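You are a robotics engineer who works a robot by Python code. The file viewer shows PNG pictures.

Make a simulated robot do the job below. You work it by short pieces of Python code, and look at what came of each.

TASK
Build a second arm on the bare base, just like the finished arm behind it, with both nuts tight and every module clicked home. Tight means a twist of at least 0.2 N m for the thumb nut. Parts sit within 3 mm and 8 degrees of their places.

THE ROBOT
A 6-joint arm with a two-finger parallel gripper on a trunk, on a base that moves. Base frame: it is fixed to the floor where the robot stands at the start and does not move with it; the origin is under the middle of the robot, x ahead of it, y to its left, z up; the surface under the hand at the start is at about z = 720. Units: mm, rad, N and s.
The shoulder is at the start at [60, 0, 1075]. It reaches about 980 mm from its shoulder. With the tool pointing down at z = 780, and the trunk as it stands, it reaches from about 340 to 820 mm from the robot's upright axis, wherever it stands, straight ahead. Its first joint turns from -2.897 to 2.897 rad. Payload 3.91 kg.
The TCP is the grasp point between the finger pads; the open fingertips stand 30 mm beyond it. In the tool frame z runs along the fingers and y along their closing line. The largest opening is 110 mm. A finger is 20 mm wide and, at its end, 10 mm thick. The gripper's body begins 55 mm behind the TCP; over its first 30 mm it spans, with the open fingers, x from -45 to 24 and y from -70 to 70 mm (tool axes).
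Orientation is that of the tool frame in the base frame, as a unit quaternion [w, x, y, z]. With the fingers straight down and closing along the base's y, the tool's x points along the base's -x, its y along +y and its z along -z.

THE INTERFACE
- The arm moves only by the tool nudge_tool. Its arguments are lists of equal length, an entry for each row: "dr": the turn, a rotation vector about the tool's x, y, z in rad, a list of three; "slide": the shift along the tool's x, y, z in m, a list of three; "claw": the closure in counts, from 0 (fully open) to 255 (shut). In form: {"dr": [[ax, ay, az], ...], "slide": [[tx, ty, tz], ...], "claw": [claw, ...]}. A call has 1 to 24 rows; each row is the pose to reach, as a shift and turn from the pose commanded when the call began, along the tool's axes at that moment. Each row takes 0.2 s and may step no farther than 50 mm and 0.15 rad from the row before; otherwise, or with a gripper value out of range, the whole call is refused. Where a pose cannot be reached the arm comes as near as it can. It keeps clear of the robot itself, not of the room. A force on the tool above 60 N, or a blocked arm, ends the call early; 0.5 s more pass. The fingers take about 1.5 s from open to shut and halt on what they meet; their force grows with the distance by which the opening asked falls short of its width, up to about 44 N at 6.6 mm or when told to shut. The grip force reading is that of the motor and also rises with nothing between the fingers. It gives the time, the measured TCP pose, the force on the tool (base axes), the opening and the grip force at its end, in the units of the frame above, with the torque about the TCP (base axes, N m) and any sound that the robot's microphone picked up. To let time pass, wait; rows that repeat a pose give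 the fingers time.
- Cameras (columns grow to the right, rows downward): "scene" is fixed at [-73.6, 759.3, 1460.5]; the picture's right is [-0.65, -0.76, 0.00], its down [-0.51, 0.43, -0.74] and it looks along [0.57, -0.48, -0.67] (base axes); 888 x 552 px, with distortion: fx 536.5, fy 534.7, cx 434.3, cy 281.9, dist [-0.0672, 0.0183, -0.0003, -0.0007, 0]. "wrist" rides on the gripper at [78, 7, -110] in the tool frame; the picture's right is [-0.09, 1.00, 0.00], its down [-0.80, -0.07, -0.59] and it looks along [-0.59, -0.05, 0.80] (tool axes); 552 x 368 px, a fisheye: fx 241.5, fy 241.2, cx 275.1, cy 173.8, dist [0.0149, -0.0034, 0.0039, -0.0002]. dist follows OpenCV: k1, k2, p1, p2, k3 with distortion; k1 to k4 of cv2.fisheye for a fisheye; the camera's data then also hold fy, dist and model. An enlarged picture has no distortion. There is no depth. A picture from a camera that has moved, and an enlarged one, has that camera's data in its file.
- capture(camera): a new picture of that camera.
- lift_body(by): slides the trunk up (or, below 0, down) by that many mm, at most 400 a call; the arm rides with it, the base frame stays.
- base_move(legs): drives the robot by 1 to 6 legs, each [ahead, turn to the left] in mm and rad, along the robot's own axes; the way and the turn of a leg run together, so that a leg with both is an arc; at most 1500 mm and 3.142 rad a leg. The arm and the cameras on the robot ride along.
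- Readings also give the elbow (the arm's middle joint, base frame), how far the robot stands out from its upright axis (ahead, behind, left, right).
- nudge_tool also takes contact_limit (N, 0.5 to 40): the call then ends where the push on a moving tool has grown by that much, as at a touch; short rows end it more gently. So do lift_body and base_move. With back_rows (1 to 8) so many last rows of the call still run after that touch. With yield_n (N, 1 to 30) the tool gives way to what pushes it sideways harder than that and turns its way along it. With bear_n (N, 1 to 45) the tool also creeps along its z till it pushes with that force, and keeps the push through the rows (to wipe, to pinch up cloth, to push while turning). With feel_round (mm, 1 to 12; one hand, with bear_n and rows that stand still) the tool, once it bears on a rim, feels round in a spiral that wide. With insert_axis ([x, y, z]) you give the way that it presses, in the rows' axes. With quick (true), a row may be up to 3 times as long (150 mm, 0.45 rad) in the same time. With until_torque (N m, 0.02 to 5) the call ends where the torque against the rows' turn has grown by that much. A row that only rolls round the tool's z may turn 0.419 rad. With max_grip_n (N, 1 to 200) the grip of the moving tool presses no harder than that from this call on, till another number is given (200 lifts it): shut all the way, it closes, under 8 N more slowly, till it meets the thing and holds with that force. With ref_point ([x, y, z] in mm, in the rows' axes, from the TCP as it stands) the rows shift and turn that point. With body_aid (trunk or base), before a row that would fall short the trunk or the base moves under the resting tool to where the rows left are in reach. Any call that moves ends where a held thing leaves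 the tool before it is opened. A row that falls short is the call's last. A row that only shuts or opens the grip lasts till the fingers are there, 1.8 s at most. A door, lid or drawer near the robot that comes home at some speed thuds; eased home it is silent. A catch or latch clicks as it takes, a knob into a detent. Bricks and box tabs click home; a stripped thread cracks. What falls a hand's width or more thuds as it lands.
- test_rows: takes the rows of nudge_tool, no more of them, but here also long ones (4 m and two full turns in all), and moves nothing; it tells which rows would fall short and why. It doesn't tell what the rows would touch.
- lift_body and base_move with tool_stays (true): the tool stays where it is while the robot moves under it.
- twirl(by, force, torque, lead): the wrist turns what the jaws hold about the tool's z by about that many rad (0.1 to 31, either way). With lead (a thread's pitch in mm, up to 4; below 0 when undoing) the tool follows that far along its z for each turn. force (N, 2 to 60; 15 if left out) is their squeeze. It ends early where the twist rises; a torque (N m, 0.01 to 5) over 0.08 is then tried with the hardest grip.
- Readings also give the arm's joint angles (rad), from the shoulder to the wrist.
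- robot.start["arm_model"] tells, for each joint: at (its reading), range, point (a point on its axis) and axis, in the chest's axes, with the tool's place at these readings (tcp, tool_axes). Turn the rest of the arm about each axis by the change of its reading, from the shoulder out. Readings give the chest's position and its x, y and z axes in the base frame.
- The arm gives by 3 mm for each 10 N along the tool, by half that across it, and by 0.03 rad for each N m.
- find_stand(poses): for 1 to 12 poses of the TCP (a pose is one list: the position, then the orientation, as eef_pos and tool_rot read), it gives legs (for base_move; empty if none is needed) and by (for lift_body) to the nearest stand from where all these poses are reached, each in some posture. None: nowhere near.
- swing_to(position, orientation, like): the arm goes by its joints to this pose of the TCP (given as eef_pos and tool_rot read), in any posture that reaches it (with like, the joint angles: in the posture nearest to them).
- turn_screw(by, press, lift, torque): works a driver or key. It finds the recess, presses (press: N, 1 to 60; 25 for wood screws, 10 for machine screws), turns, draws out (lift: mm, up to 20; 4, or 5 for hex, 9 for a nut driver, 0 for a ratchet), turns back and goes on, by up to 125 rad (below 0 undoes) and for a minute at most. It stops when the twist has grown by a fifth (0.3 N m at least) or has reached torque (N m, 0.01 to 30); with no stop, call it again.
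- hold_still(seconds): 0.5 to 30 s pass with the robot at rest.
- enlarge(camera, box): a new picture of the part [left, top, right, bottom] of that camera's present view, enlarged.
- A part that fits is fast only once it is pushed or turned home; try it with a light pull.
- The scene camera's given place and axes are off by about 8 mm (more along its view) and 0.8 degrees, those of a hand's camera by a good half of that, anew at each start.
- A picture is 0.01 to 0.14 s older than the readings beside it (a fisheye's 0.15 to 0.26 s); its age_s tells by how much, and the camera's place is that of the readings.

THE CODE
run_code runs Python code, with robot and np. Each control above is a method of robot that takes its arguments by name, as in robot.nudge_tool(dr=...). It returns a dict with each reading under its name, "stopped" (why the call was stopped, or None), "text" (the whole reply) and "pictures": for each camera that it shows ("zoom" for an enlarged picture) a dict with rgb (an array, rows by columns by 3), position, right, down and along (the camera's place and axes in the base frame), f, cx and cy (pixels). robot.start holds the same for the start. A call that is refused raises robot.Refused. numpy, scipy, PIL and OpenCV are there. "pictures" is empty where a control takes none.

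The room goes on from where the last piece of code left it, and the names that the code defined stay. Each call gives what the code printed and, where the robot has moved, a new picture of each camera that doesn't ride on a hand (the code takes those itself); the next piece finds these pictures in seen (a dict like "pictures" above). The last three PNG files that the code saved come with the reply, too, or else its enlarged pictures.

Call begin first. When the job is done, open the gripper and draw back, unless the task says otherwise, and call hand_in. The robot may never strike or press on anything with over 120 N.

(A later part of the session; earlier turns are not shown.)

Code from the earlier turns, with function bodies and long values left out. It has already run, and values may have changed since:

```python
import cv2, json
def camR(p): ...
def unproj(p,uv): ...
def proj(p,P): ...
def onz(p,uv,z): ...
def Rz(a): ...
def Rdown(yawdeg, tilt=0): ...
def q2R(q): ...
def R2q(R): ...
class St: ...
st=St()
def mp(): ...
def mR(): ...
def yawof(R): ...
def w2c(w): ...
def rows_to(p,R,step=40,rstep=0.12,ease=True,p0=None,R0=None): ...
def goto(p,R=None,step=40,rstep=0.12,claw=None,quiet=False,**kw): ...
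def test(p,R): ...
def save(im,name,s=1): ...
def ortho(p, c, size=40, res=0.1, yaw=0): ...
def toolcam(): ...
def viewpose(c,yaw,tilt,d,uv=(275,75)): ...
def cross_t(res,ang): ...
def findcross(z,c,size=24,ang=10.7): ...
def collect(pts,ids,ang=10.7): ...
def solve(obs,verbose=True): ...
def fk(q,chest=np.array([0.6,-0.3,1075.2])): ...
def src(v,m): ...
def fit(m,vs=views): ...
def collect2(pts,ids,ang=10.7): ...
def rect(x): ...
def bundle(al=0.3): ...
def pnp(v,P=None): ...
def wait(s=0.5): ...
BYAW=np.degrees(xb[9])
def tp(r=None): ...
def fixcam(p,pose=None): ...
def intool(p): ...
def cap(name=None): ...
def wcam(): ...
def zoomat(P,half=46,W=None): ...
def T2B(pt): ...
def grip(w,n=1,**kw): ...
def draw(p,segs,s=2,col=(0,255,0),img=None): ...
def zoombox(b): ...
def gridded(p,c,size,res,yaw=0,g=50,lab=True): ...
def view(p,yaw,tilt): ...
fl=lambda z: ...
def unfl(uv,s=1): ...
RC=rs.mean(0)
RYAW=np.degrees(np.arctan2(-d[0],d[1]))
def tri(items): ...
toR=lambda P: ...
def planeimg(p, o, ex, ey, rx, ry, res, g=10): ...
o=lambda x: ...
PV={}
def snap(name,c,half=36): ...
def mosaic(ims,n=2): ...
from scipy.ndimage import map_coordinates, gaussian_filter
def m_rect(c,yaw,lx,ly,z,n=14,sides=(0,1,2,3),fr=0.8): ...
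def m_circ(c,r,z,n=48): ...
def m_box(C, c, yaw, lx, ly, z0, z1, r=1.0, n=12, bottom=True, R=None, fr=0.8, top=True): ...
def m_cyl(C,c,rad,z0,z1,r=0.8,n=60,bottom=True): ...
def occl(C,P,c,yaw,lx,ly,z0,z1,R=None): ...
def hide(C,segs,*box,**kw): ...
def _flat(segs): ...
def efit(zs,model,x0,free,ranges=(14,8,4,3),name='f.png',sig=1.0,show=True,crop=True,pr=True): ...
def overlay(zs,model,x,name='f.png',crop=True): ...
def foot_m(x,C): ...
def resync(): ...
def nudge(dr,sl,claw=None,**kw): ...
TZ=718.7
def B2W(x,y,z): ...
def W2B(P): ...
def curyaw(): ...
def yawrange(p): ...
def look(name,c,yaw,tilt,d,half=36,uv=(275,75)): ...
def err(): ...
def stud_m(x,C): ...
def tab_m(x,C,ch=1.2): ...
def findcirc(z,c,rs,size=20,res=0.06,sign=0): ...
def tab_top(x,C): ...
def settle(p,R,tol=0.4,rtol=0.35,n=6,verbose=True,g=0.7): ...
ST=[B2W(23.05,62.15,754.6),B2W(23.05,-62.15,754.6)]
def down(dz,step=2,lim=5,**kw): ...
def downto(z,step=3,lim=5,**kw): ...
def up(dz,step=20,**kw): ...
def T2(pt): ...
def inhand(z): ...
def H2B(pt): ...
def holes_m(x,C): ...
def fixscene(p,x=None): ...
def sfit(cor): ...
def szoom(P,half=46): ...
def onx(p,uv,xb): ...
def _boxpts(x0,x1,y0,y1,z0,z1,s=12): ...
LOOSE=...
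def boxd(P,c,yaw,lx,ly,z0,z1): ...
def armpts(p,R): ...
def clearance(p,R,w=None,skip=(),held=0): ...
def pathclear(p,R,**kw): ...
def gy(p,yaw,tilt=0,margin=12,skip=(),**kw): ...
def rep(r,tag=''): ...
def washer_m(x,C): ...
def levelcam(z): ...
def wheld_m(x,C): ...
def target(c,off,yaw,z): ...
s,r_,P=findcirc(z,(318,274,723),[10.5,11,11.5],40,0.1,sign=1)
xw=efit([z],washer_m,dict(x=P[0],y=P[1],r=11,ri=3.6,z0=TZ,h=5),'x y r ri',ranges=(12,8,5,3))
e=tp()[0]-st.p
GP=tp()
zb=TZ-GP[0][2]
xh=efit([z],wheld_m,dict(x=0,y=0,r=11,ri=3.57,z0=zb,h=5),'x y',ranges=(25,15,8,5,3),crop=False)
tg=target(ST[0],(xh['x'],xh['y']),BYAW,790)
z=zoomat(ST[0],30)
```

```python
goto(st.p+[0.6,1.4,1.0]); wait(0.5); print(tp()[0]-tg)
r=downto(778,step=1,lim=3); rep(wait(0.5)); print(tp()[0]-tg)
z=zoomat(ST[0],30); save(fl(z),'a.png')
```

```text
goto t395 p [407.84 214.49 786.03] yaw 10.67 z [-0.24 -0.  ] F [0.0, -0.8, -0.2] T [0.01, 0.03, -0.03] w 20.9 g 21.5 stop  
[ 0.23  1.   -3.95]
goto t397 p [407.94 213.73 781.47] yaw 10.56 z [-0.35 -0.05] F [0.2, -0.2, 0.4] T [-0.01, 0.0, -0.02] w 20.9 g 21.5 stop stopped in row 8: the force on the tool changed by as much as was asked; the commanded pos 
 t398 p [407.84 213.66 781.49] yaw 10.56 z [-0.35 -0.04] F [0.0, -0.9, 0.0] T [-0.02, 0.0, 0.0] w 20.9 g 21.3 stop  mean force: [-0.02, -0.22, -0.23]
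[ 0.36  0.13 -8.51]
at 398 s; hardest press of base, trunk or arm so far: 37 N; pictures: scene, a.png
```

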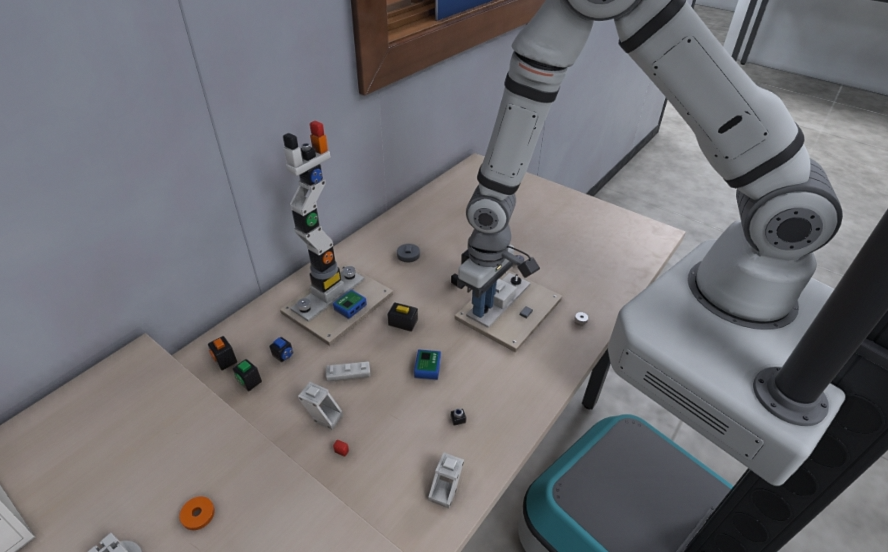

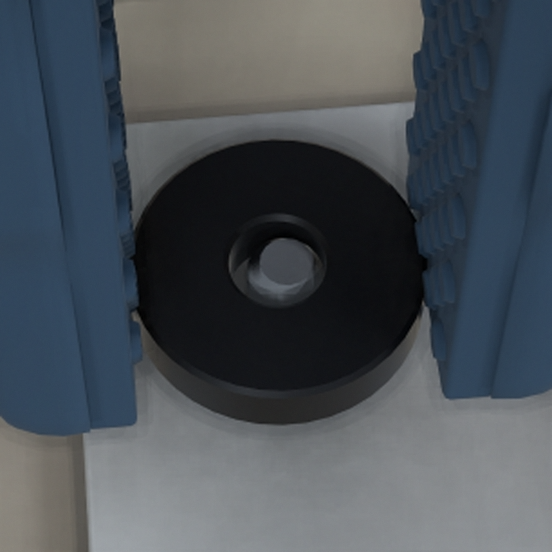

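```python
r=downto(764,step=1,lim=6); rep(wait(0.5)); print(tp()[0]-tg)
if tp()[0][2]<769.5:
    grip(30); up(70,quiet=True)
    gy((470,30,830),BYAW,0,claw=w2c(38),quiet=True); wait(0.6); snap('nut1',(480,27,728),25)
    gy((480,27,795),BYAW,0,step=15,quiet=True); wait(0.6); z=snap('nut1',(480,27,728),28)
    zs=szoom((480,27,728),14); 
    save(mosaic([fl(z) for z in PV['nut1'][-2:]]),'a.png'); 
    zr=szoom(np.r_[RC[:2]+Rz(np.radians(RYAW))[:2,:2]@[23,62.15],748],14)
    rt=np.r_[zr['right'][:2],0]; rt/=np.linalg.norm(rt)
    zn=szoom((285,70,728),14)
    save(np.vstack([cv2.resize(q['rgb'],(555,345)) for q in(zr,zn,szoom(B2W(23,0,740),30))]),'b.png')
```

```text
goto t402 p [407.92 213.64 766.96] yaw 10.62 z [-0.    0.15] F [-0.2, -0.6, 1.6] T [0.01, -0.01, 0.02] w 20.9 g 21.4 stop stopped in row 19: the force on the tool changed by as much as was asked; the commanded po 
 t403 p [407.92 213.67 766.99] yaw 10.62 z [-0.    0.16] F [0.0, -0.8, 0.6] T [-0.01, 0.03, -0.02] w 20.9 g 21.1 stop  mean force: [0.21, 0.19, 0.54]
[  0.43   0.15 -23.01]
at 409 s; hardest press of base, trunk or arm so far: 37 N; pictures: scene, a.png, b.png
```

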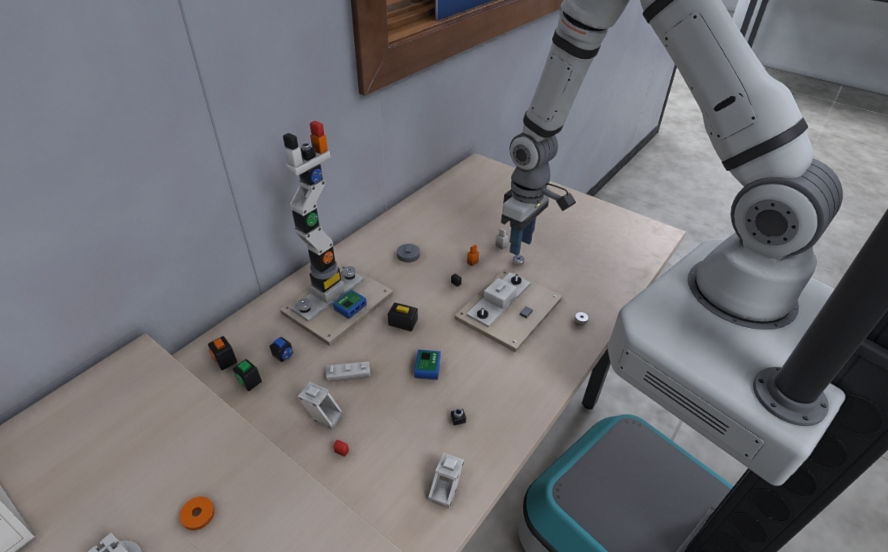

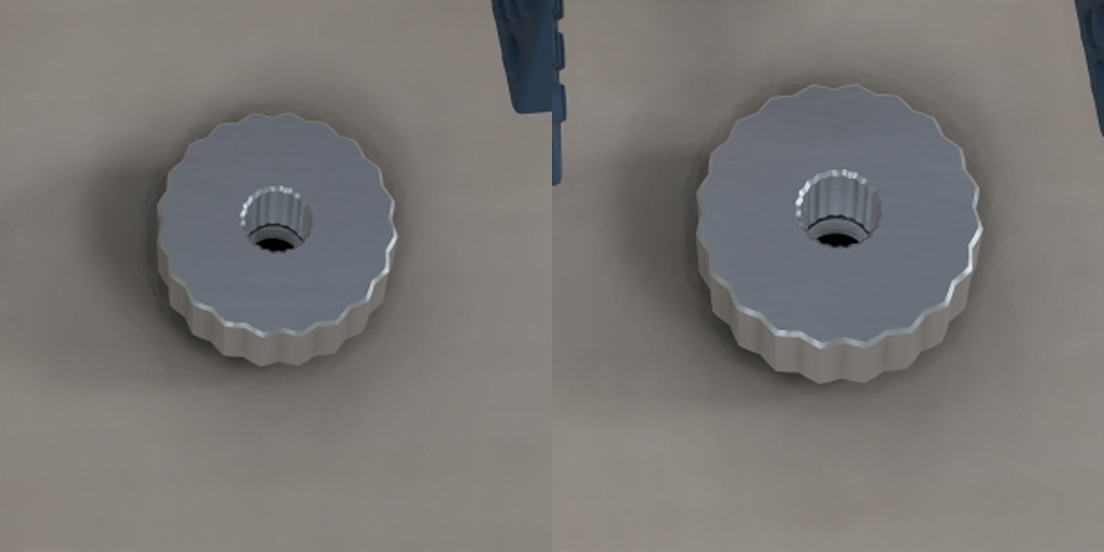

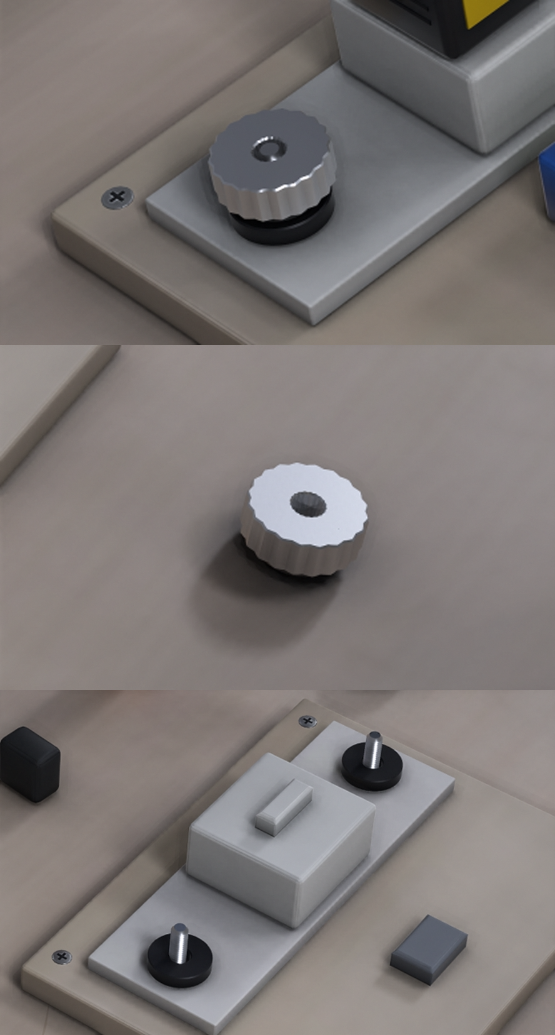

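```python
def nut_m(x,C):
    c=(x['x'],x['y']); return m_cyl(C,c,x['r'],x['z']-x['h'],x['z'],0.2)+m_circ(c,x['ri'],x['z'],24)
it=[]
for z,uv in ((PV['nut1'][-2],unfl((276,219))),(PV['nut1'][-1],unfl((838-552,208))),(PV['nut1'][0],unfl((815-552,851-552)))): it.append((z,uv))
P,e=tri(it); print(P,e)
xn=efit([PV['nut1'][0],PV['nut1'][-2],PV['nut1'][-1],zs],nut_m,dict(x=P[0],y=P[1],z=P[2],r=12,ri=3.5,h=9),'x y z r ri h',ranges=(12,8,5))
```

```text
[483.71  26.57 732.09] 0.20822515399315963
{'x': 483.51, 'y': 26.55, 'z': 732.12, 'r': 12.5, 'ri': 3.45, 'h': 8.48} med px 1.22 n 333
at 409 s; hardest press of base, trunk or arm so far: 37 N; pictures: f.png
```

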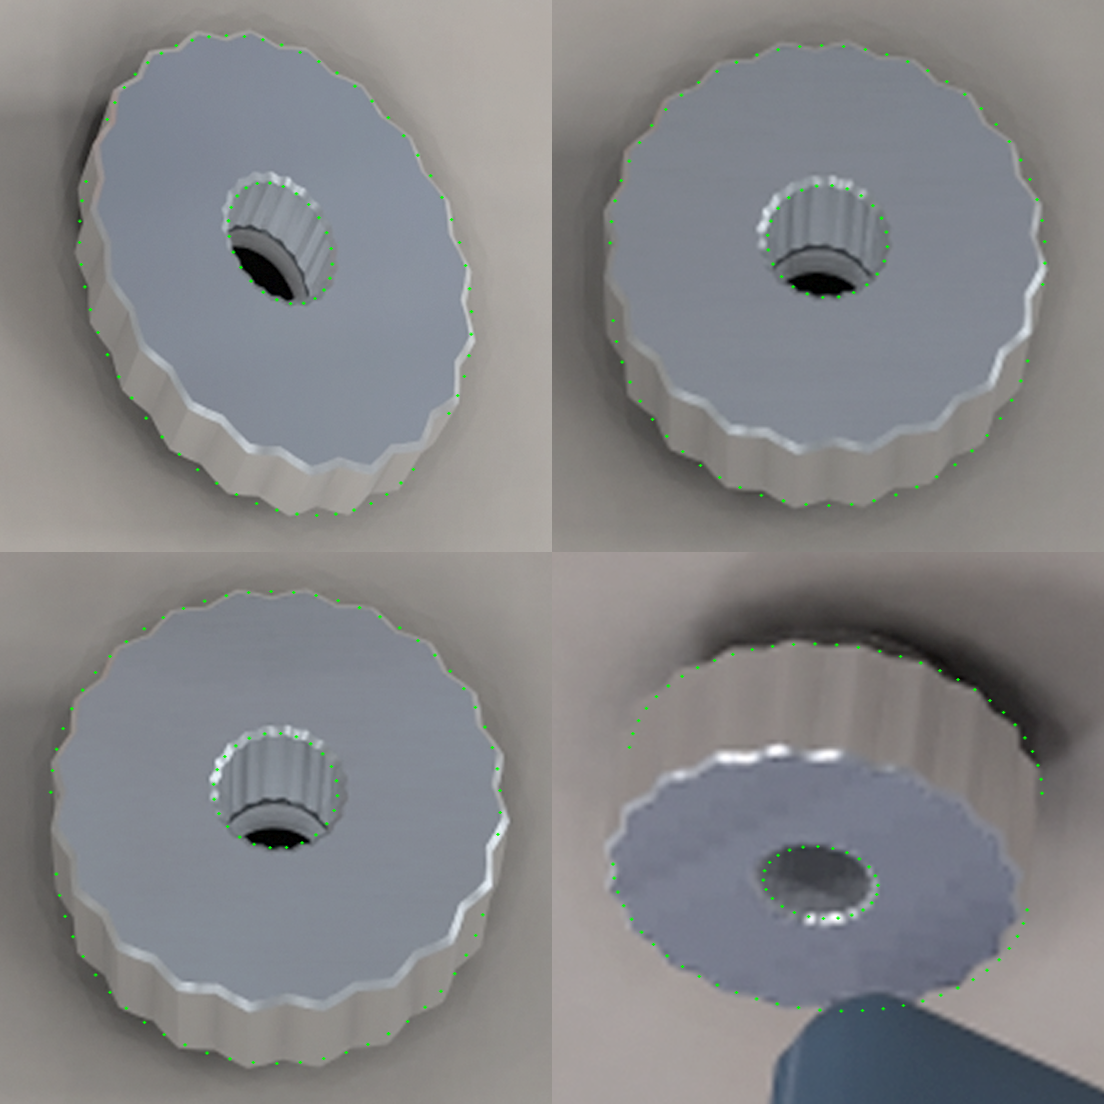

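```python
LOOSE.pop('nut1')
def approach(c,z,R=None,tol=0.4,step=5,axis=None):
    R=st.R if R is None else R
    e=tp()[0]-st.p
    goto([c[0]-e[0]*.5,c[1]-e[1]*.5,z],R,step=step,quiet=True); wait(0.5)
def xerr(c):
    P,R=tp(); return Rz(np.radians(yawof(R))).T@(np.r_[c[0],c[1],0]-P*[1,1,0])
def centre_x(c,tol=0.35,n=5):
    # bring the tool's x on the part's middle (the jaws centre y themselves)
    for i in range(n):
        e=xerr(c)
        if abs(e[0])<tol and abs(e[1])<1.2: break
        d=Rz(np.radians(yawof(st.R)))@(e*[0.8,0.5 if abs(e[1])>0.7 else 0,0]); d[2]=0.6*(1 if i%2==0 else -1)
        goto(st.p+d,quiet=True); wait(0.5)
    print('centred',i,xerr(c)[:2])
c=(xn['x'],xn['y'])
approach(c,768); r=downto(752,step=2,lim=4); assert not r['stopped']; wait(0.5); centre_x(c)
rep(grip(0,max_grip_n=25),'grip'); rep(wait(0.5)); GP=tp()
up(4,step=2,quiet=True); up(60,step=15,quiet=True); rep(wait(0.6))
z=levelcam(zoomat(H2B((0,0,-22)),28))
def nheld_m(x,C): return [(P,T,ok&((abs(P[:,1])<9))) for P,T,ok in nut_m(x,C)]
xh=efit([z],nheld_m,dict(x=0,y=0,r=12.5,ri=3.5,z=732.1-GP[0][2],h=8.5),'x y',ranges=(25,15,8,5),crop=False)
```

```text
goto t414 p [483.65  26.78 752.75] yaw 10.75 z [-0.01 -0.26] F [-0.1, 0.7, 0.3] T [0.0, -0.03, -0.01] w 37.7 g 0.1 stop  
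centred 0 [-0.25 -0.18]
grip t416 p [483.49  26.76 752.43] yaw 11.15 z [-0.13 -0.27] F [-0.6, 0.5, 0.4] T [0.0, 0.03, -0.02] w 23.9 g 26.1 stop  mean force: [-0.1, 0.03, 0.48]
 t416 p [483.49  26.76 752.43] yaw 11.15 z [-0.13 -0.27] F [-1.5, -0.8, 0.3] T [0.02, 0.01, -0.01] w 23.9 g 25.4 stop  mean force: [-0.45, 0.04, 0.79]
 t420 p [483.2   26.72 817.03] yaw 11.08 z [-0.08 -0.28] F [0.5, 0.6, -0.8] T [-0.01, 0.01, -0.02] w 23.9 g 25.5 stop  mean force: [-0.3, -0.05, 0.25]
{'x': -0.54, 'y': -0.02, 'r': 12.5, 'ri': 3.5, 'z': np.float64(-20.33), 'h': 8.5} med px 1.01 n 48
at 420 s; hardest press of base, trunk or arm so far: 37 N; pictures: scene, f.png
```

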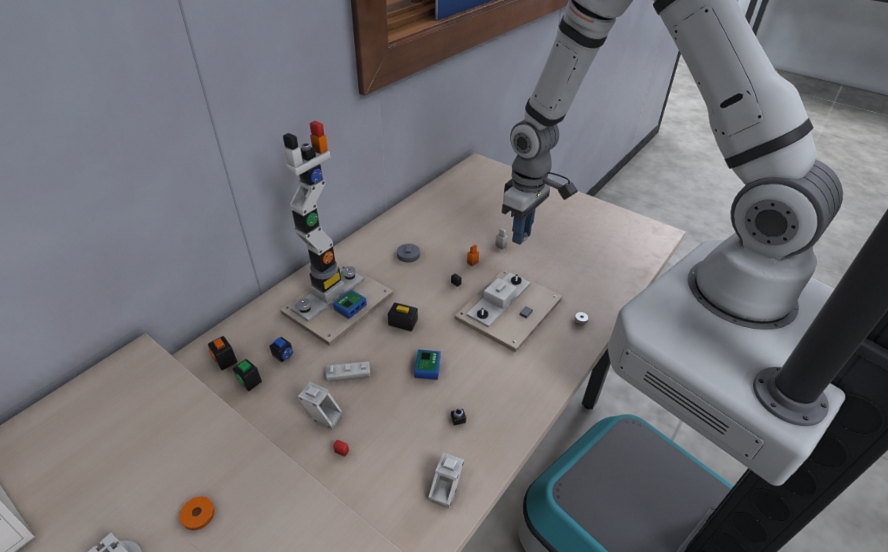

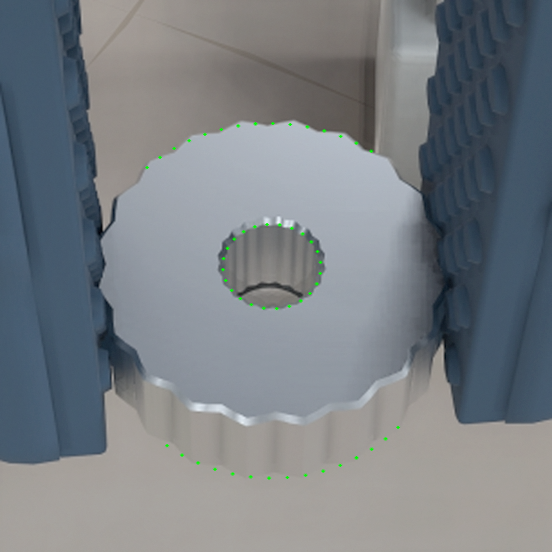

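```python
NY=165
tg=target(ST[1],(xh['x']*0.7,xh['y']),NY,792)
gy(tg+[0,0,45],NY,0,quiet=True); goto(tg,step=10,quiet=True); wait(0.5)
settle(tg,Rdown(NY,0),tol=0.5,rtol=0.5)
r=downto(780,step=0.7,lim=4); rep(wait(0.5)); print(tp()[0]-tg,'bottom',tp()[0][2]-33.7)
z=zoomat(ST[1],30); save(fl(z),'a.png'); save(szoom(ST[1],14)['rgb'],'b.png')
```

```text
settled 1 [-0.13 -0.   -1.21] [ 0.34 -0.07  0.01]
goto t434 p [432.48  92.05 780.62] yaw 164.99 z [ 0.04 -0.32] F [-0.9, -0.6, -0.2] T [0.0, -0.03, 0.01] w 23.9 g 25.3 stop  
 t434 p [432.48  92.08 780.63] yaw 164.99 z [ 0.04 -0.31] F [-0.2, -0.3, -0.4] T [0.04, 0.02, 0.0] w 23.9 g 26.1 stop  mean force: [-0.21, 0.03, 0.11]
[  0.89   0.21 -11.37] bottom 746.9296288739462
at 435 s; hardest press of base, trunk or arm so far: 37 N; pictures: scene, a.png, b.png
```

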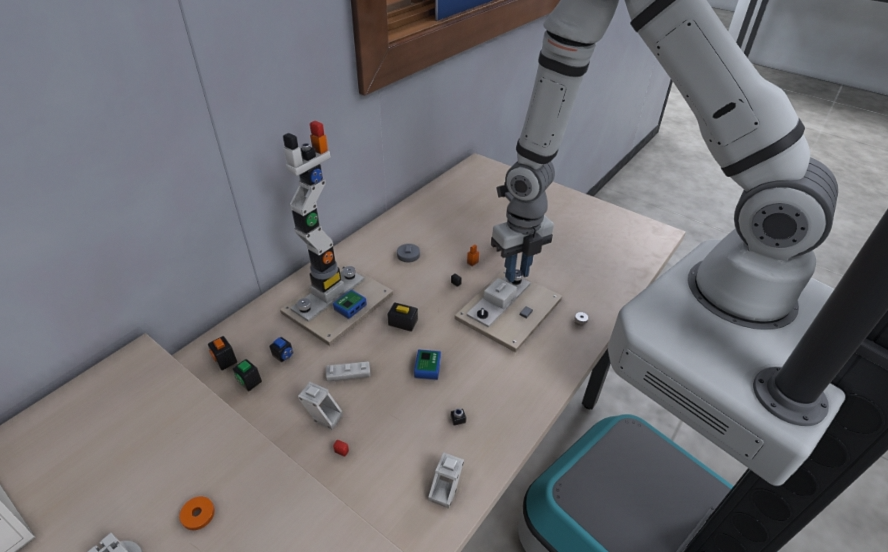

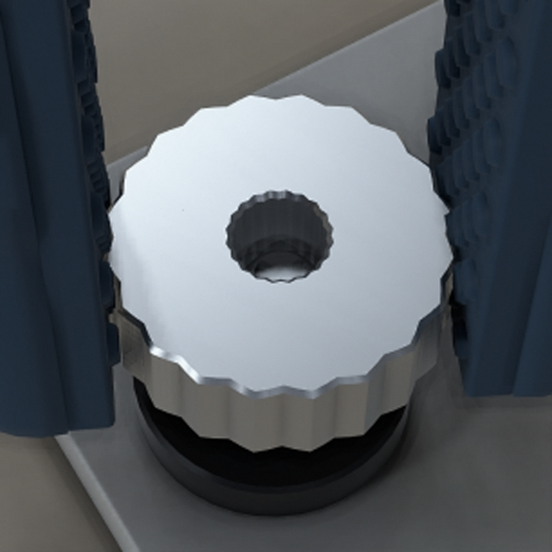

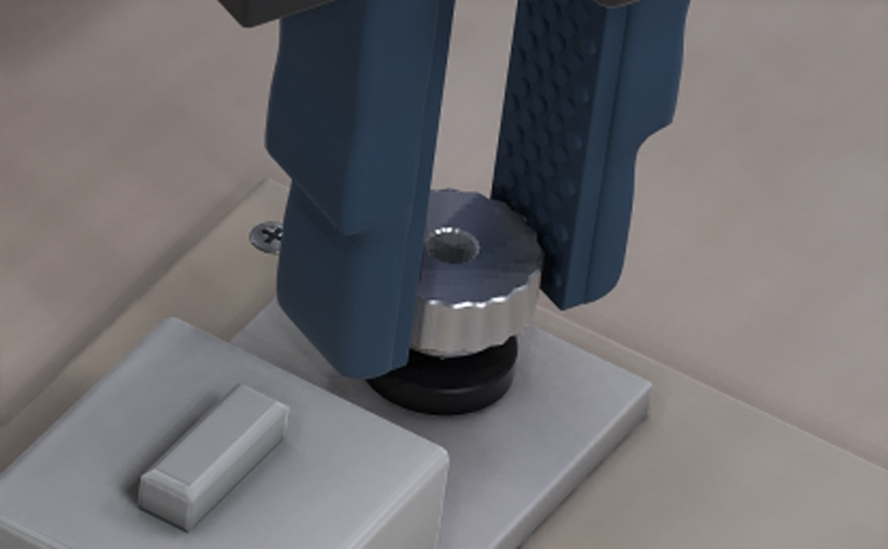

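```python
r=downto(774.5,step=0.5,lim=4); rep(wait(0.5)); print(tp()[0]-tg,'bottom',tp()[0][2]-33.7)
z=zoomat(ST[1],30); save(fl(z),'a.png'); save(szoom(ST[1],14)['rgb'],'b.png')
```

```text
goto t436 p [432.43  91.97 779.49] yaw 164.99 z [ 0.1 -0.3] F [-0.5, -2.3, 0.2] T [-0.01, -0.02, 0.04] w 23.9 g 25.4 stop stopped in row 5: the force on the tool changed by as much as was asked; the commanded pos 
 t437 p [432.34  92.03 779.53] yaw 164.99 z [ 0.1  -0.28] F [0.6, -1.3, -0.4] T [0.01, -0.04, 0.03] w 23.9 g 25.5 stop  mean force: [0.09, -0.76, 0.49]
[  0.75   0.16 -12.47] bottom 745.8309956199168
at 437 s; hardest press of base, trunk or arm so far: 37 N; pictures: scene, a.png, b.png
```

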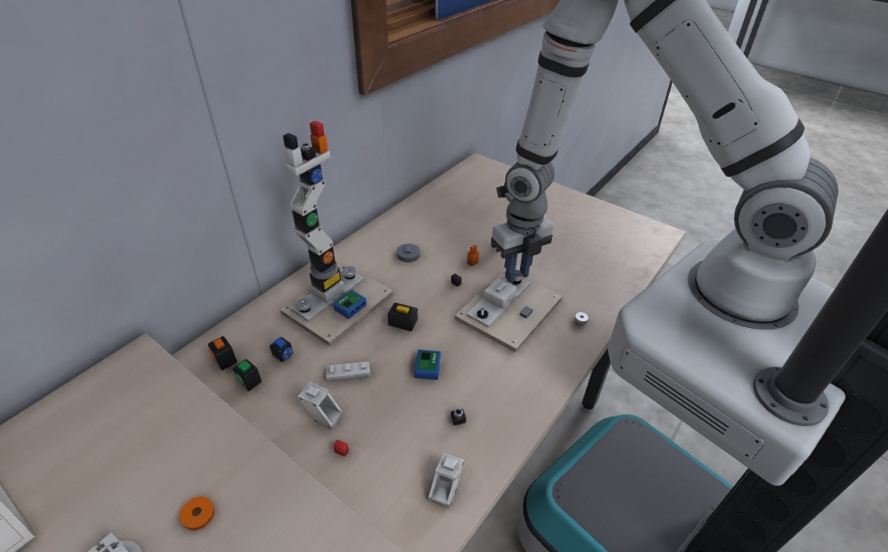

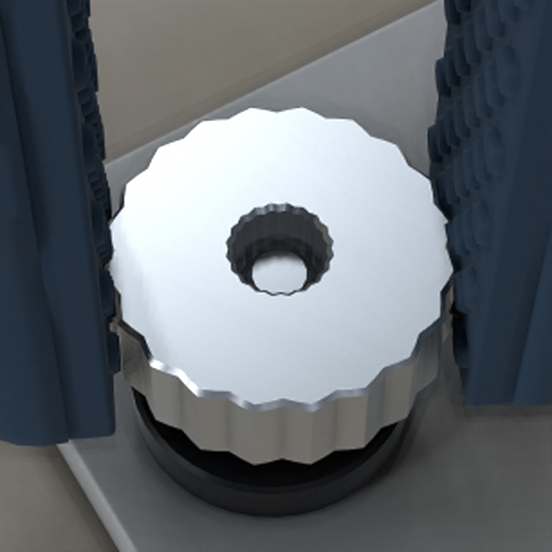

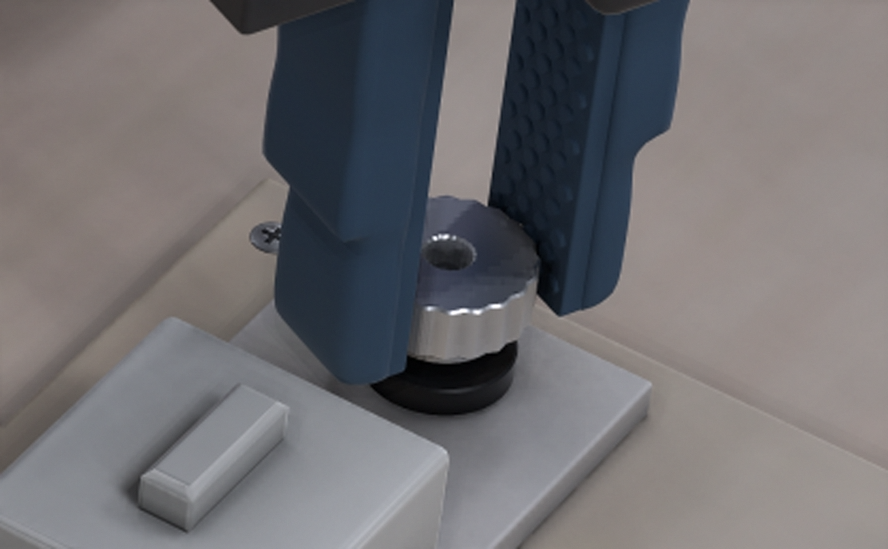

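```python
def roll(a,n,**kw):
    return nudge([[0,0,a*(i+1)/n] for i in range(n)],[[0,0,0]]*n,**kw)
for k in range(2):
    r=roll(2.5,12,bear_n=3,until_torque=0.15); rep(r,'roll'); print(curyaw(),'bottom',tp()[0][2]-33.7)
    if r['stopped']: break
rep(wait(0.5)); save(szoom(ST[1],14)['rgb'],'b.png')
```

```text
roll t440 p [433.49  92.11 778.98] yaw 22.12 z [ 0.08 -0.01] F [2.6, -1.8, 2.4] T [0.04, 0.02, 0.04] w 23.9 g 26.0 stop  
22.117671525871316 bottom 745.2810089121419
roll t442 p [431.55  91.52 777.91] yaw -121.43 z [-0.17 -0.41] F [1.0, -2.7, 0.2] T [-0.02, -0.01, 0.03] w 23.9 g 25.6 stop  
-121.43002890973445 bottom 744.2099253474885
 t443 p [431.56  91.47 778.01] yaw -121.43 z [-0.16 -0.42] F [1.9, -4.0, -0.2] T [0.0, -0.01, 0.0] w 23.9 g 25.3 stop  mean force: [1.29, -2.97, 0.2]
at 443 s; hardest press of base, trunk or arm so far: 37 N; pictures: scene, b.png
```

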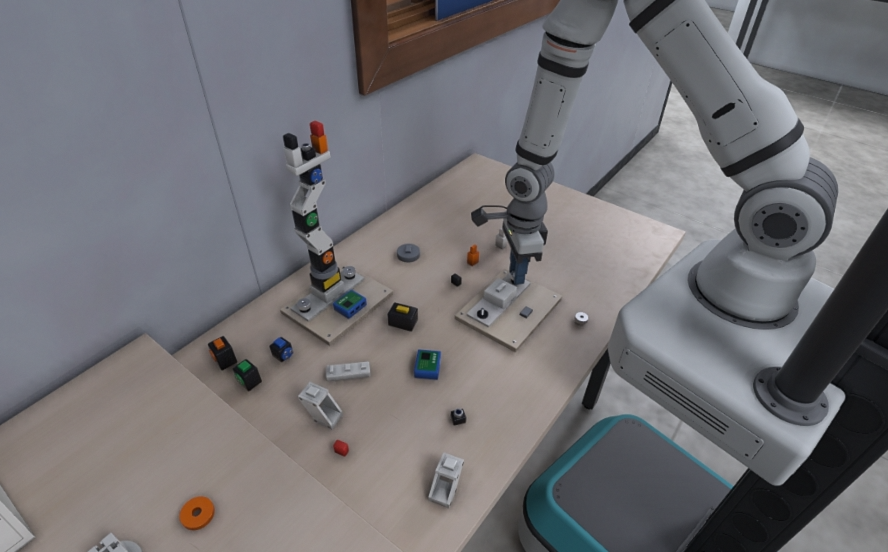

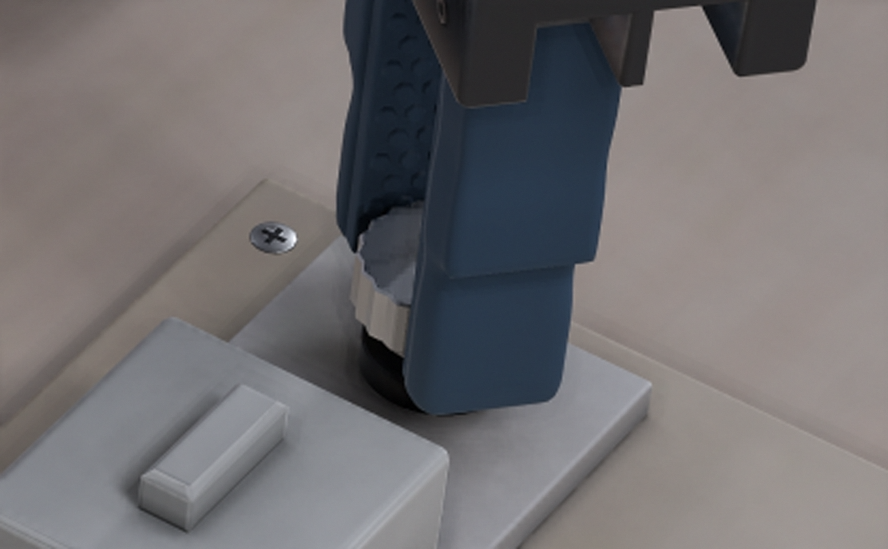

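```python
grip(33,max_grip_n=200); wait(0.5)
zc=tp()[0][2]
goto([ST[1][0],ST[1][1],zc],Rdown(-30),rstep=0.15,quiet=True); goto([ST[1][0],ST[1][1],zc],Rdown(60),rstep=0.15,quiet=True); wait(0.5)
settle([ST[1][0],ST[1][1],zc],Rdown(60),tol=0.6,rtol=0.5)
z=zoomat(ST[1],30)
xq=efit([z],nheld_m,dict(x=ST[1][0],y=ST[1][1],r=12.5,ri=3.5,z=zc-20.3,h=8.5),'x y',ranges=(15,8,5),crop=False,show=False) if False else None
r=robot.twirl(by=25,force=15,torque=0.32,lead=1.0); st.last=r; print(r['text']); resync(); rep(r)
save(szoom(ST[1],14)['rgb'],'b.png')
```

```text
settled 2 [ 0.45 -0.17  1.11] [-0.01 -0.15  0.06]
clock: 513.9
eef_pos: [433.2, 92.5, 775.2]
tool_rot: [0.0, 0.943, 0.333, -0.007]
force: [-0.2, -0.5, -1.0]
mean force: [-0.2, 0.22, 0.13]
wrist_torque: [-0.01, -0.02, -0.05]
width: 38.3
grip_force: 0.0
joint angles: [-0.243, 0.75, 0.0, 2.258, -0.014, 0.145, 2.717]
elbow: [351.6, 70.6, 1342.2]
trunk travel left (down, up): [-500.0, 110.0]
robot x, y, heading: [1.2, 2.8, 0.006]
stands out: [525.0, 260.0, 263.0, 263.0]
chest position: [1.1, -0.6, 1075.3]
chest axes: [[1.0, 0.0, -0.0002], [0.0, 1.0, 0.0], [0.0002, 0.0, 1.0]]
hardest press of base, trunk or arm so far: 37 N
stops so far: 1
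fingers rolled: 19.199
strokes: 7
 t514 p [433.51  91.91 774.16] yaw -140.95 z [-0.62 -0.27] F [-0.2, -0.5, -1.0] T [-0.01, -0.02, -0.05] w 38.3 g 0.0 stop  mean force: [-0.2, 0.22, 0.13] | fingers rolled: 19.199 | strokes: 7
at 514 s; hardest press of base, trunk or arm so far: 37 N; pictures: scene, b.png
```

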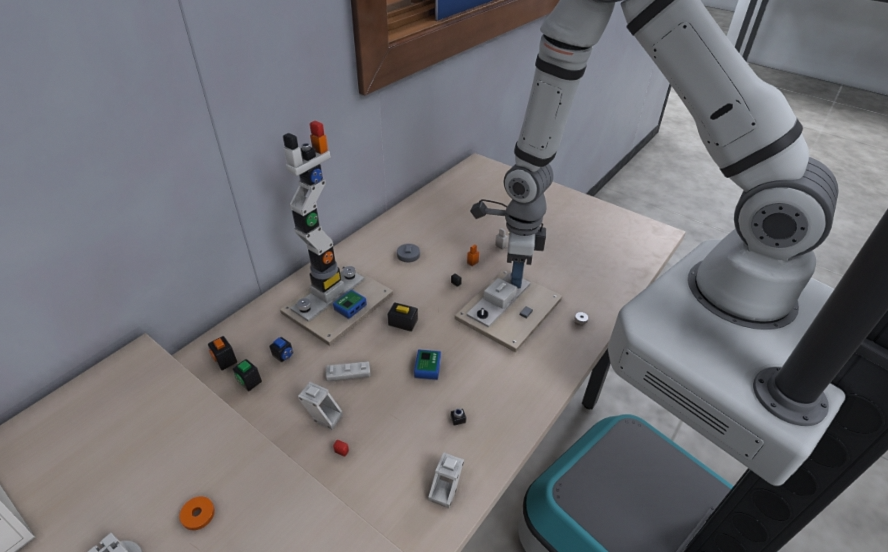

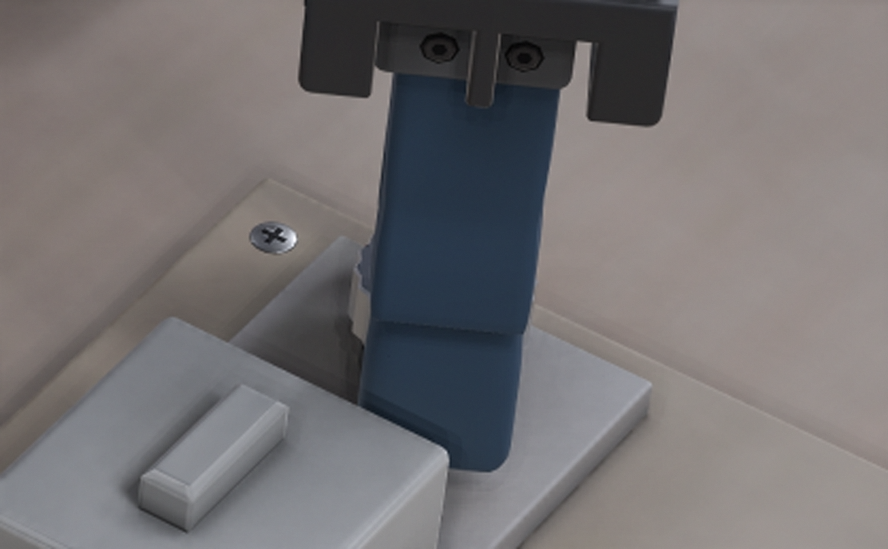

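```python
st.claw=w2c(38)
goto([ST[1][0],ST[1][1],775.5],Rdown(-40),rstep=0.15,quiet=True); goto([ST[1][0],ST[1][1],775.5],Rdown(50),rstep=0.15,quiet=True); wait(0.5)
settle([ST[1][0],ST[1][1],775.5],Rdown(50),tol=0.6,rtol=0.5)
z=zoomat(ST[1],30); save(fl(z),'a.png')
r=robot.twirl(by=15,force=15,torque=0.32,lead=1.0); st.last=r; resync(); rep(r); print(r['stopped'])
st.claw=w2c(r['width']); wait(0.5)
z=zoomat(ST[1],30); save(fl(z),'b.png')
```

```text
settled 1 [0.47 0.01 0.11] [ 0.02 -0.03 -0.02]
 t578 p [433.37  91.46 774.02] yaw -89.15 z [-0.15 -0.05] F [0.3, 0.1, 0.1] T [0.0, -0.02, 0.01] w 38.2 g 0.0 stop  mean force: [-0.04, -0.16, 0.1] | fingers rolled: 14.992 | strokes: 6
None
at 578 s; hardest press of base, trunk or arm so far: 37 N; pictures: scene, a.png, b.png
```

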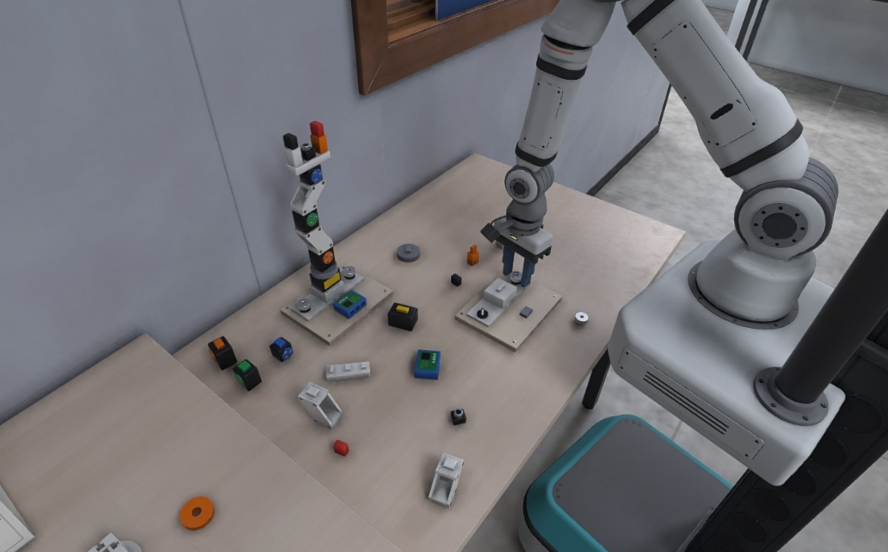

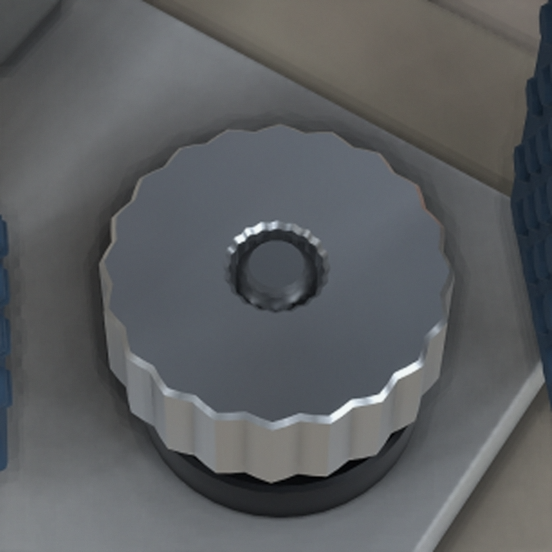

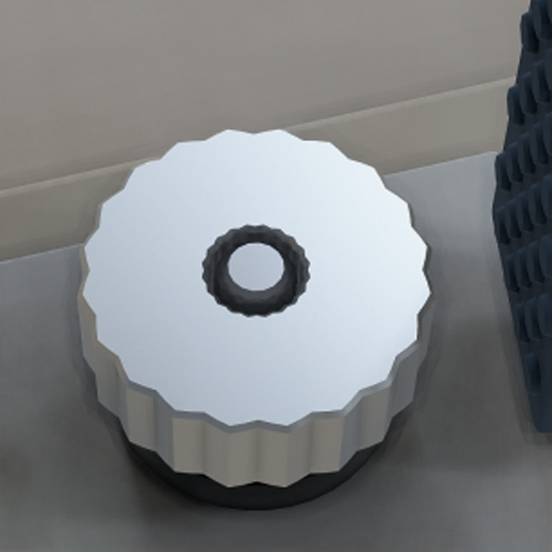

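```python
goto([ST[1][0],ST[1][1],775.5],Rdown(10),rstep=0.15,quiet=True); goto([ST[1][0],ST[1][1],775.5],Rdown(100),rstep=0.15,quiet=True); wait(0.5)
settle([ST[1][0],ST[1][1],775.5],Rdown(100),tol=0.6,rtol=0.5)
rep(grip(0,max_grip_n=200),'grip'); rep(wait(0.5))
NZ=[zoomat(ST[1],30)]
for k in range(8):
    r=roll(0.3,5,until_torque=0.3); rep(r,'roll')
    if r['stopped'] or abs(r['wrist_torque'][2])>0.28: break
rep(wait(0.5)); NZ.append(zoomat(ST[1],30)); save(mosaic([fl(z) for z in NZ]),'a.png')
```

```text
settled 1 [ 0.27 -0.32 -0.61] [-0.06 -0.05  0.3 ]
grip t587 p [431.94  92.13 776.83] yaw 99.82 z [-0.06  0.06] F [1.9, 0.3, -0.3] T [-0.02, -0.08, 0.05] w 23.4 g 44.2 stop  mean force: [1.13, 0.17, 0.12]
 t587 p [432.01  92.13 776.78] yaw 99.82 z [-0.07  0.06] F [3.2, 0.6, 0.6] T [0.0, -0.05, 0.06] w 23.4 g 43.9 stop  mean force: [2.47, 0.46, 0.35]
roll t589 p [432.45  92.13 776.73] yaw 83.14 z [0.18 0.03] F [2.8, 1.5, 0.5] T [0.02, 0.09, 0.25] w 23.4 g 44.1 stop  
roll t590 p [432.26  91.58 776.57] yaw 66.30 z [0.27 0.13] F [1.3, 1.5, 0.9] T [0.05, -0.03, 0.31] w 23.4 g 44.4 stop  
 t591 p [432.8   92.11 776.78] yaw 65.83 z [0.31 0.02] F [2.0, 2.2, 1.0] T [0.11, -0.12, 0.18] w 23.4 g 43.9 stop  mean force: [1.57, 2.19, 0.9]
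at 591 s; hardest press of base, trunk or arm so far: 37 N; pictures: scene, a.png
```

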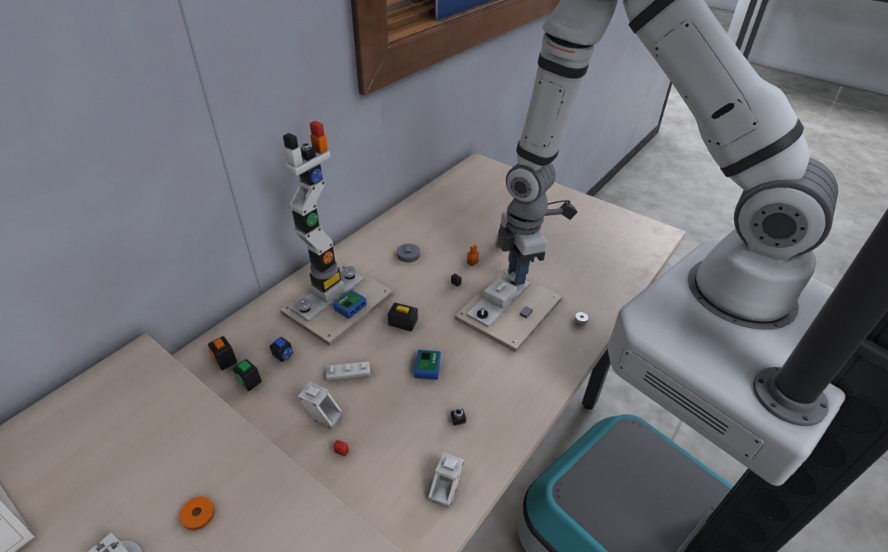

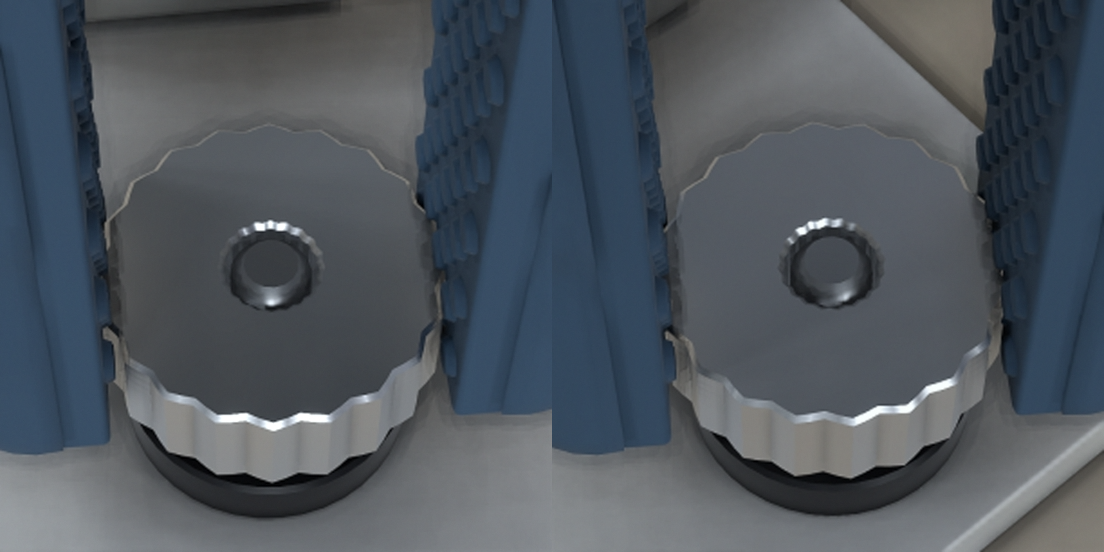

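```python
def knurl(z,c,ztop):
    # phase of the 20 teeth in the world frame (deg, modulo 18)
    x=efit([z],nheld_m,dict(x=c[0],y=c[1],r=12.5,ri=3.5,z=ztop,h=8.5),'x y',ranges=(15,8,5),show=False,pr=False) if False else None
    s,r_,P=findcirc(z,(c[0],c[1],ztop),[1.9,2.0],8,0.05)
    yaw=yawof(z['tR']); a=np.r_[np.arange(-45,45,0.5),np.arange(135,225,0.5)]+yaw; rr=np.arange(11.2,13.4,0.05)
    Q=np.stack([P[0]+rr[None]*np.cos(np.radians(a))[:,None],P[1]+rr[None]*np.sin(np.radians(a))[:,None],np.full((len(a),len(rr)),ztop)],-1)
    uv=proj(z,Q.reshape(-1,3)); g=cv2.cvtColor(z['rgb'],cv2.COLOR_RGB2GRAY).astype(float)
    I=map_coordinates(g,[uv[:,1],uv[:,0]],order=1).reshape(len(a),-1)
    return I
ims=[]
for k in range(5):
    r=roll(0.1,4,until_torque=0.3); rep(r,'roll'); wait(0.5); print('   held',st.last['wrist_torque'])
    z=zoomat(ST[1],30); ims.append(gridded(z,(ST[1][0],ST[1][1],754.8),32,0.09,0,5))
    if r['stopped'] or abs(r['wrist_torque'][2])>0.4: break
save(mosaic([gridded(q,(ST[1][0],ST[1][1],754.8),32,0.09,0,5) for q in NZ]+ims,3),'a.png')
```

```text
roll t592 p [433.06  91.74 776.68] yaw 60.46 z [0.25 0.2 ] F [4.1, 0.5, 1.0] T [-0.01, -0.07, 0.31] w 23.4 g 44.0 stop  
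   held [0.05, -0.08, 0.07]
roll t595 p [432.98  91.92 776.75] yaw 54.77 z [ 0.21 -0.11] F [3.2, 1.5, 1.5] T [0.08, 0.0, 0.32] w 23.4 g 44.0 stop  
   held [0.01, 0.07, 0.11]
roll t597 p [432.9   91.93 776.74] yaw 49.06 z [0.26 0.2 ] F [2.0, 3.4, 1.0] T [0.14, 0.0, 0.33] w 23.4 g 44.1 stop  
   held [0.12, 0.07, 0.12]
roll t599 p [433.03  91.67 776.74] yaw 43.20 z [ 0.2  -0.07] F [2.8, 0.8, 1.6] T [0.05, -0.16, 0.31] w 23.4 g 43.5 stop  
   held [0.03, -0.04, 0.1]
roll t600 p [432.86  91.79 776.79] yaw 40.50 z [ 0.32 -0.04] F [0.5, -1.6, 0.8] T [0.02, 0.01, -0.16] w 23.4 g 44.0 stop stopped in row 3: the torque grew by the amount asked; the commanded pose is now the measu 
   held [-0.02, -0.04, -0.06]
at 601 s; hardest press of base, trunk or arm so far: 37 N; pictures: scene, a.png
```

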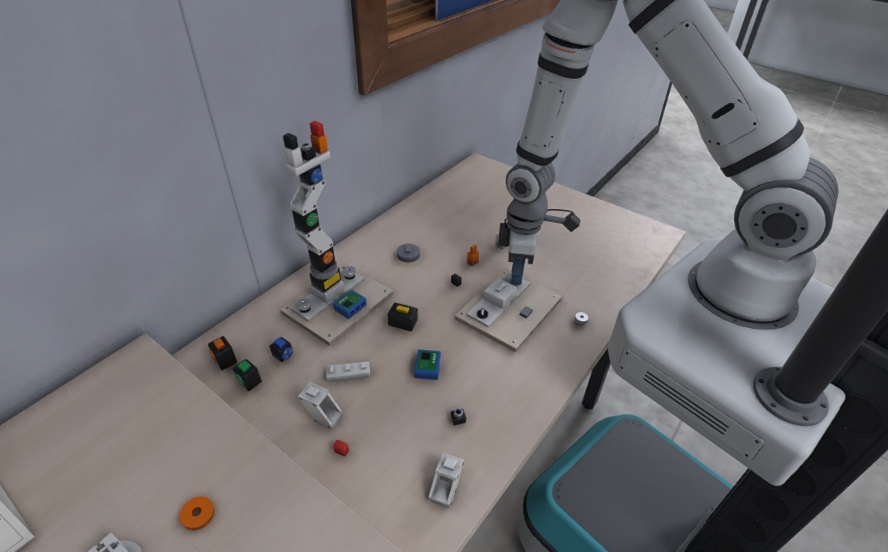

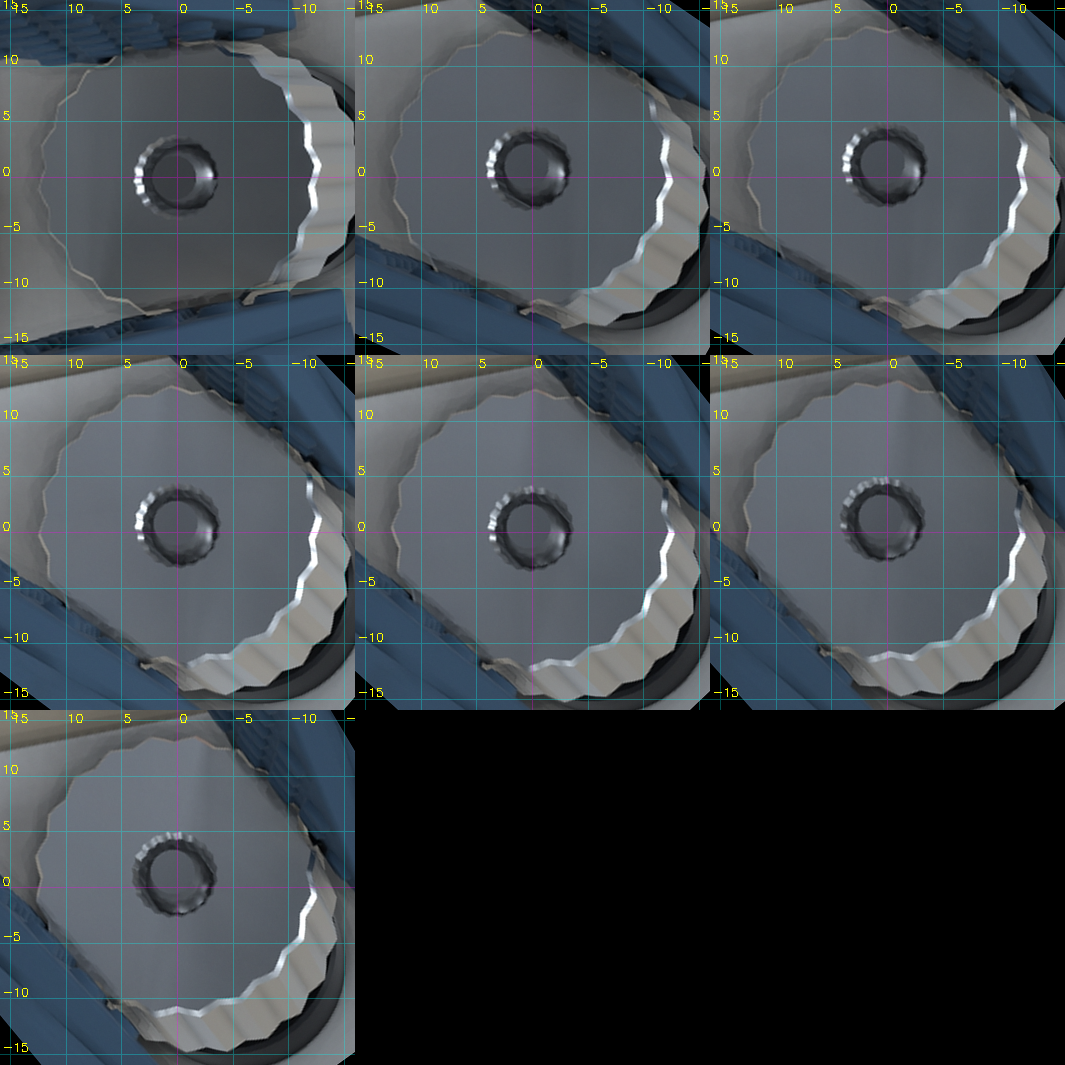

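```python
r=roll(0.15,5); rep(r,'roll'); grip(36); rep(wait(0.5)); up(80,quiet=True)
print(test((285,70,752),Rdown(BYAW))); print(test((285,70,830),Rdown(BYAW))); print(test((285,70,752),Rdown(100)))
print(robot.find_stand(poses=[[285,70,752]+R2q(Rdown(BYAW)),[285,70,830]+R2q(Rdown(BYAW)),[408,214,780]+R2q(Rdown(BYAW))])['text'])
zz=szoom((150,70,800),90); save(zz['rgb'],'a.png')
```

```text
roll t602 p [433.19  91.94 776.98] yaw 32.83 z [ 0.07 -0.  ] F [2.1, -3.7, 0.6] T [0.0, 0.05, 0.32] w 23.0 g 44.0 stop  
 t603 p [433.14  92.24 776.45] yaw 32.61 z [-0.04 -0.  ] F [0.7, -0.4, -1.0] T [0.01, -0.02, 0.02] w 36.1 g 0.0 stop  mean force: [0.07, 0.25, 0.47]
would fall short: row 1 (row 1: joint 3 at its end (1 is at the shoulder); short by 56.0 mm and 0.105 rad; the last pose is in reach with the trunk moved by 100.0 mm; with body_aid the robot looks for a place from which the rows are in reach)
would fall short: row 1 (row 1: joint 3 at its end (1 is at the shoulder); short by 59.0 mm and 0.14 rad; the last pose is in reach with the trunk moved by -250.0 mm; with body_aid the robot looks for a place from which the rows are in reach)
would fall short: row 1 (row 1: joint 3 at its end (1 is at the shoulder); short by 57.0 mm and 0.367 rad; the last pose is in reach with the trunk moved by 100.0 mm; with body_aid the robot looks for a place from which the rows are in reach)
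legs: [[-75.0, 0.0]]
by: 0.0
at 605 s; hardest press of base, trunk or arm so far: 37 N; pictures: scene, a.png
```

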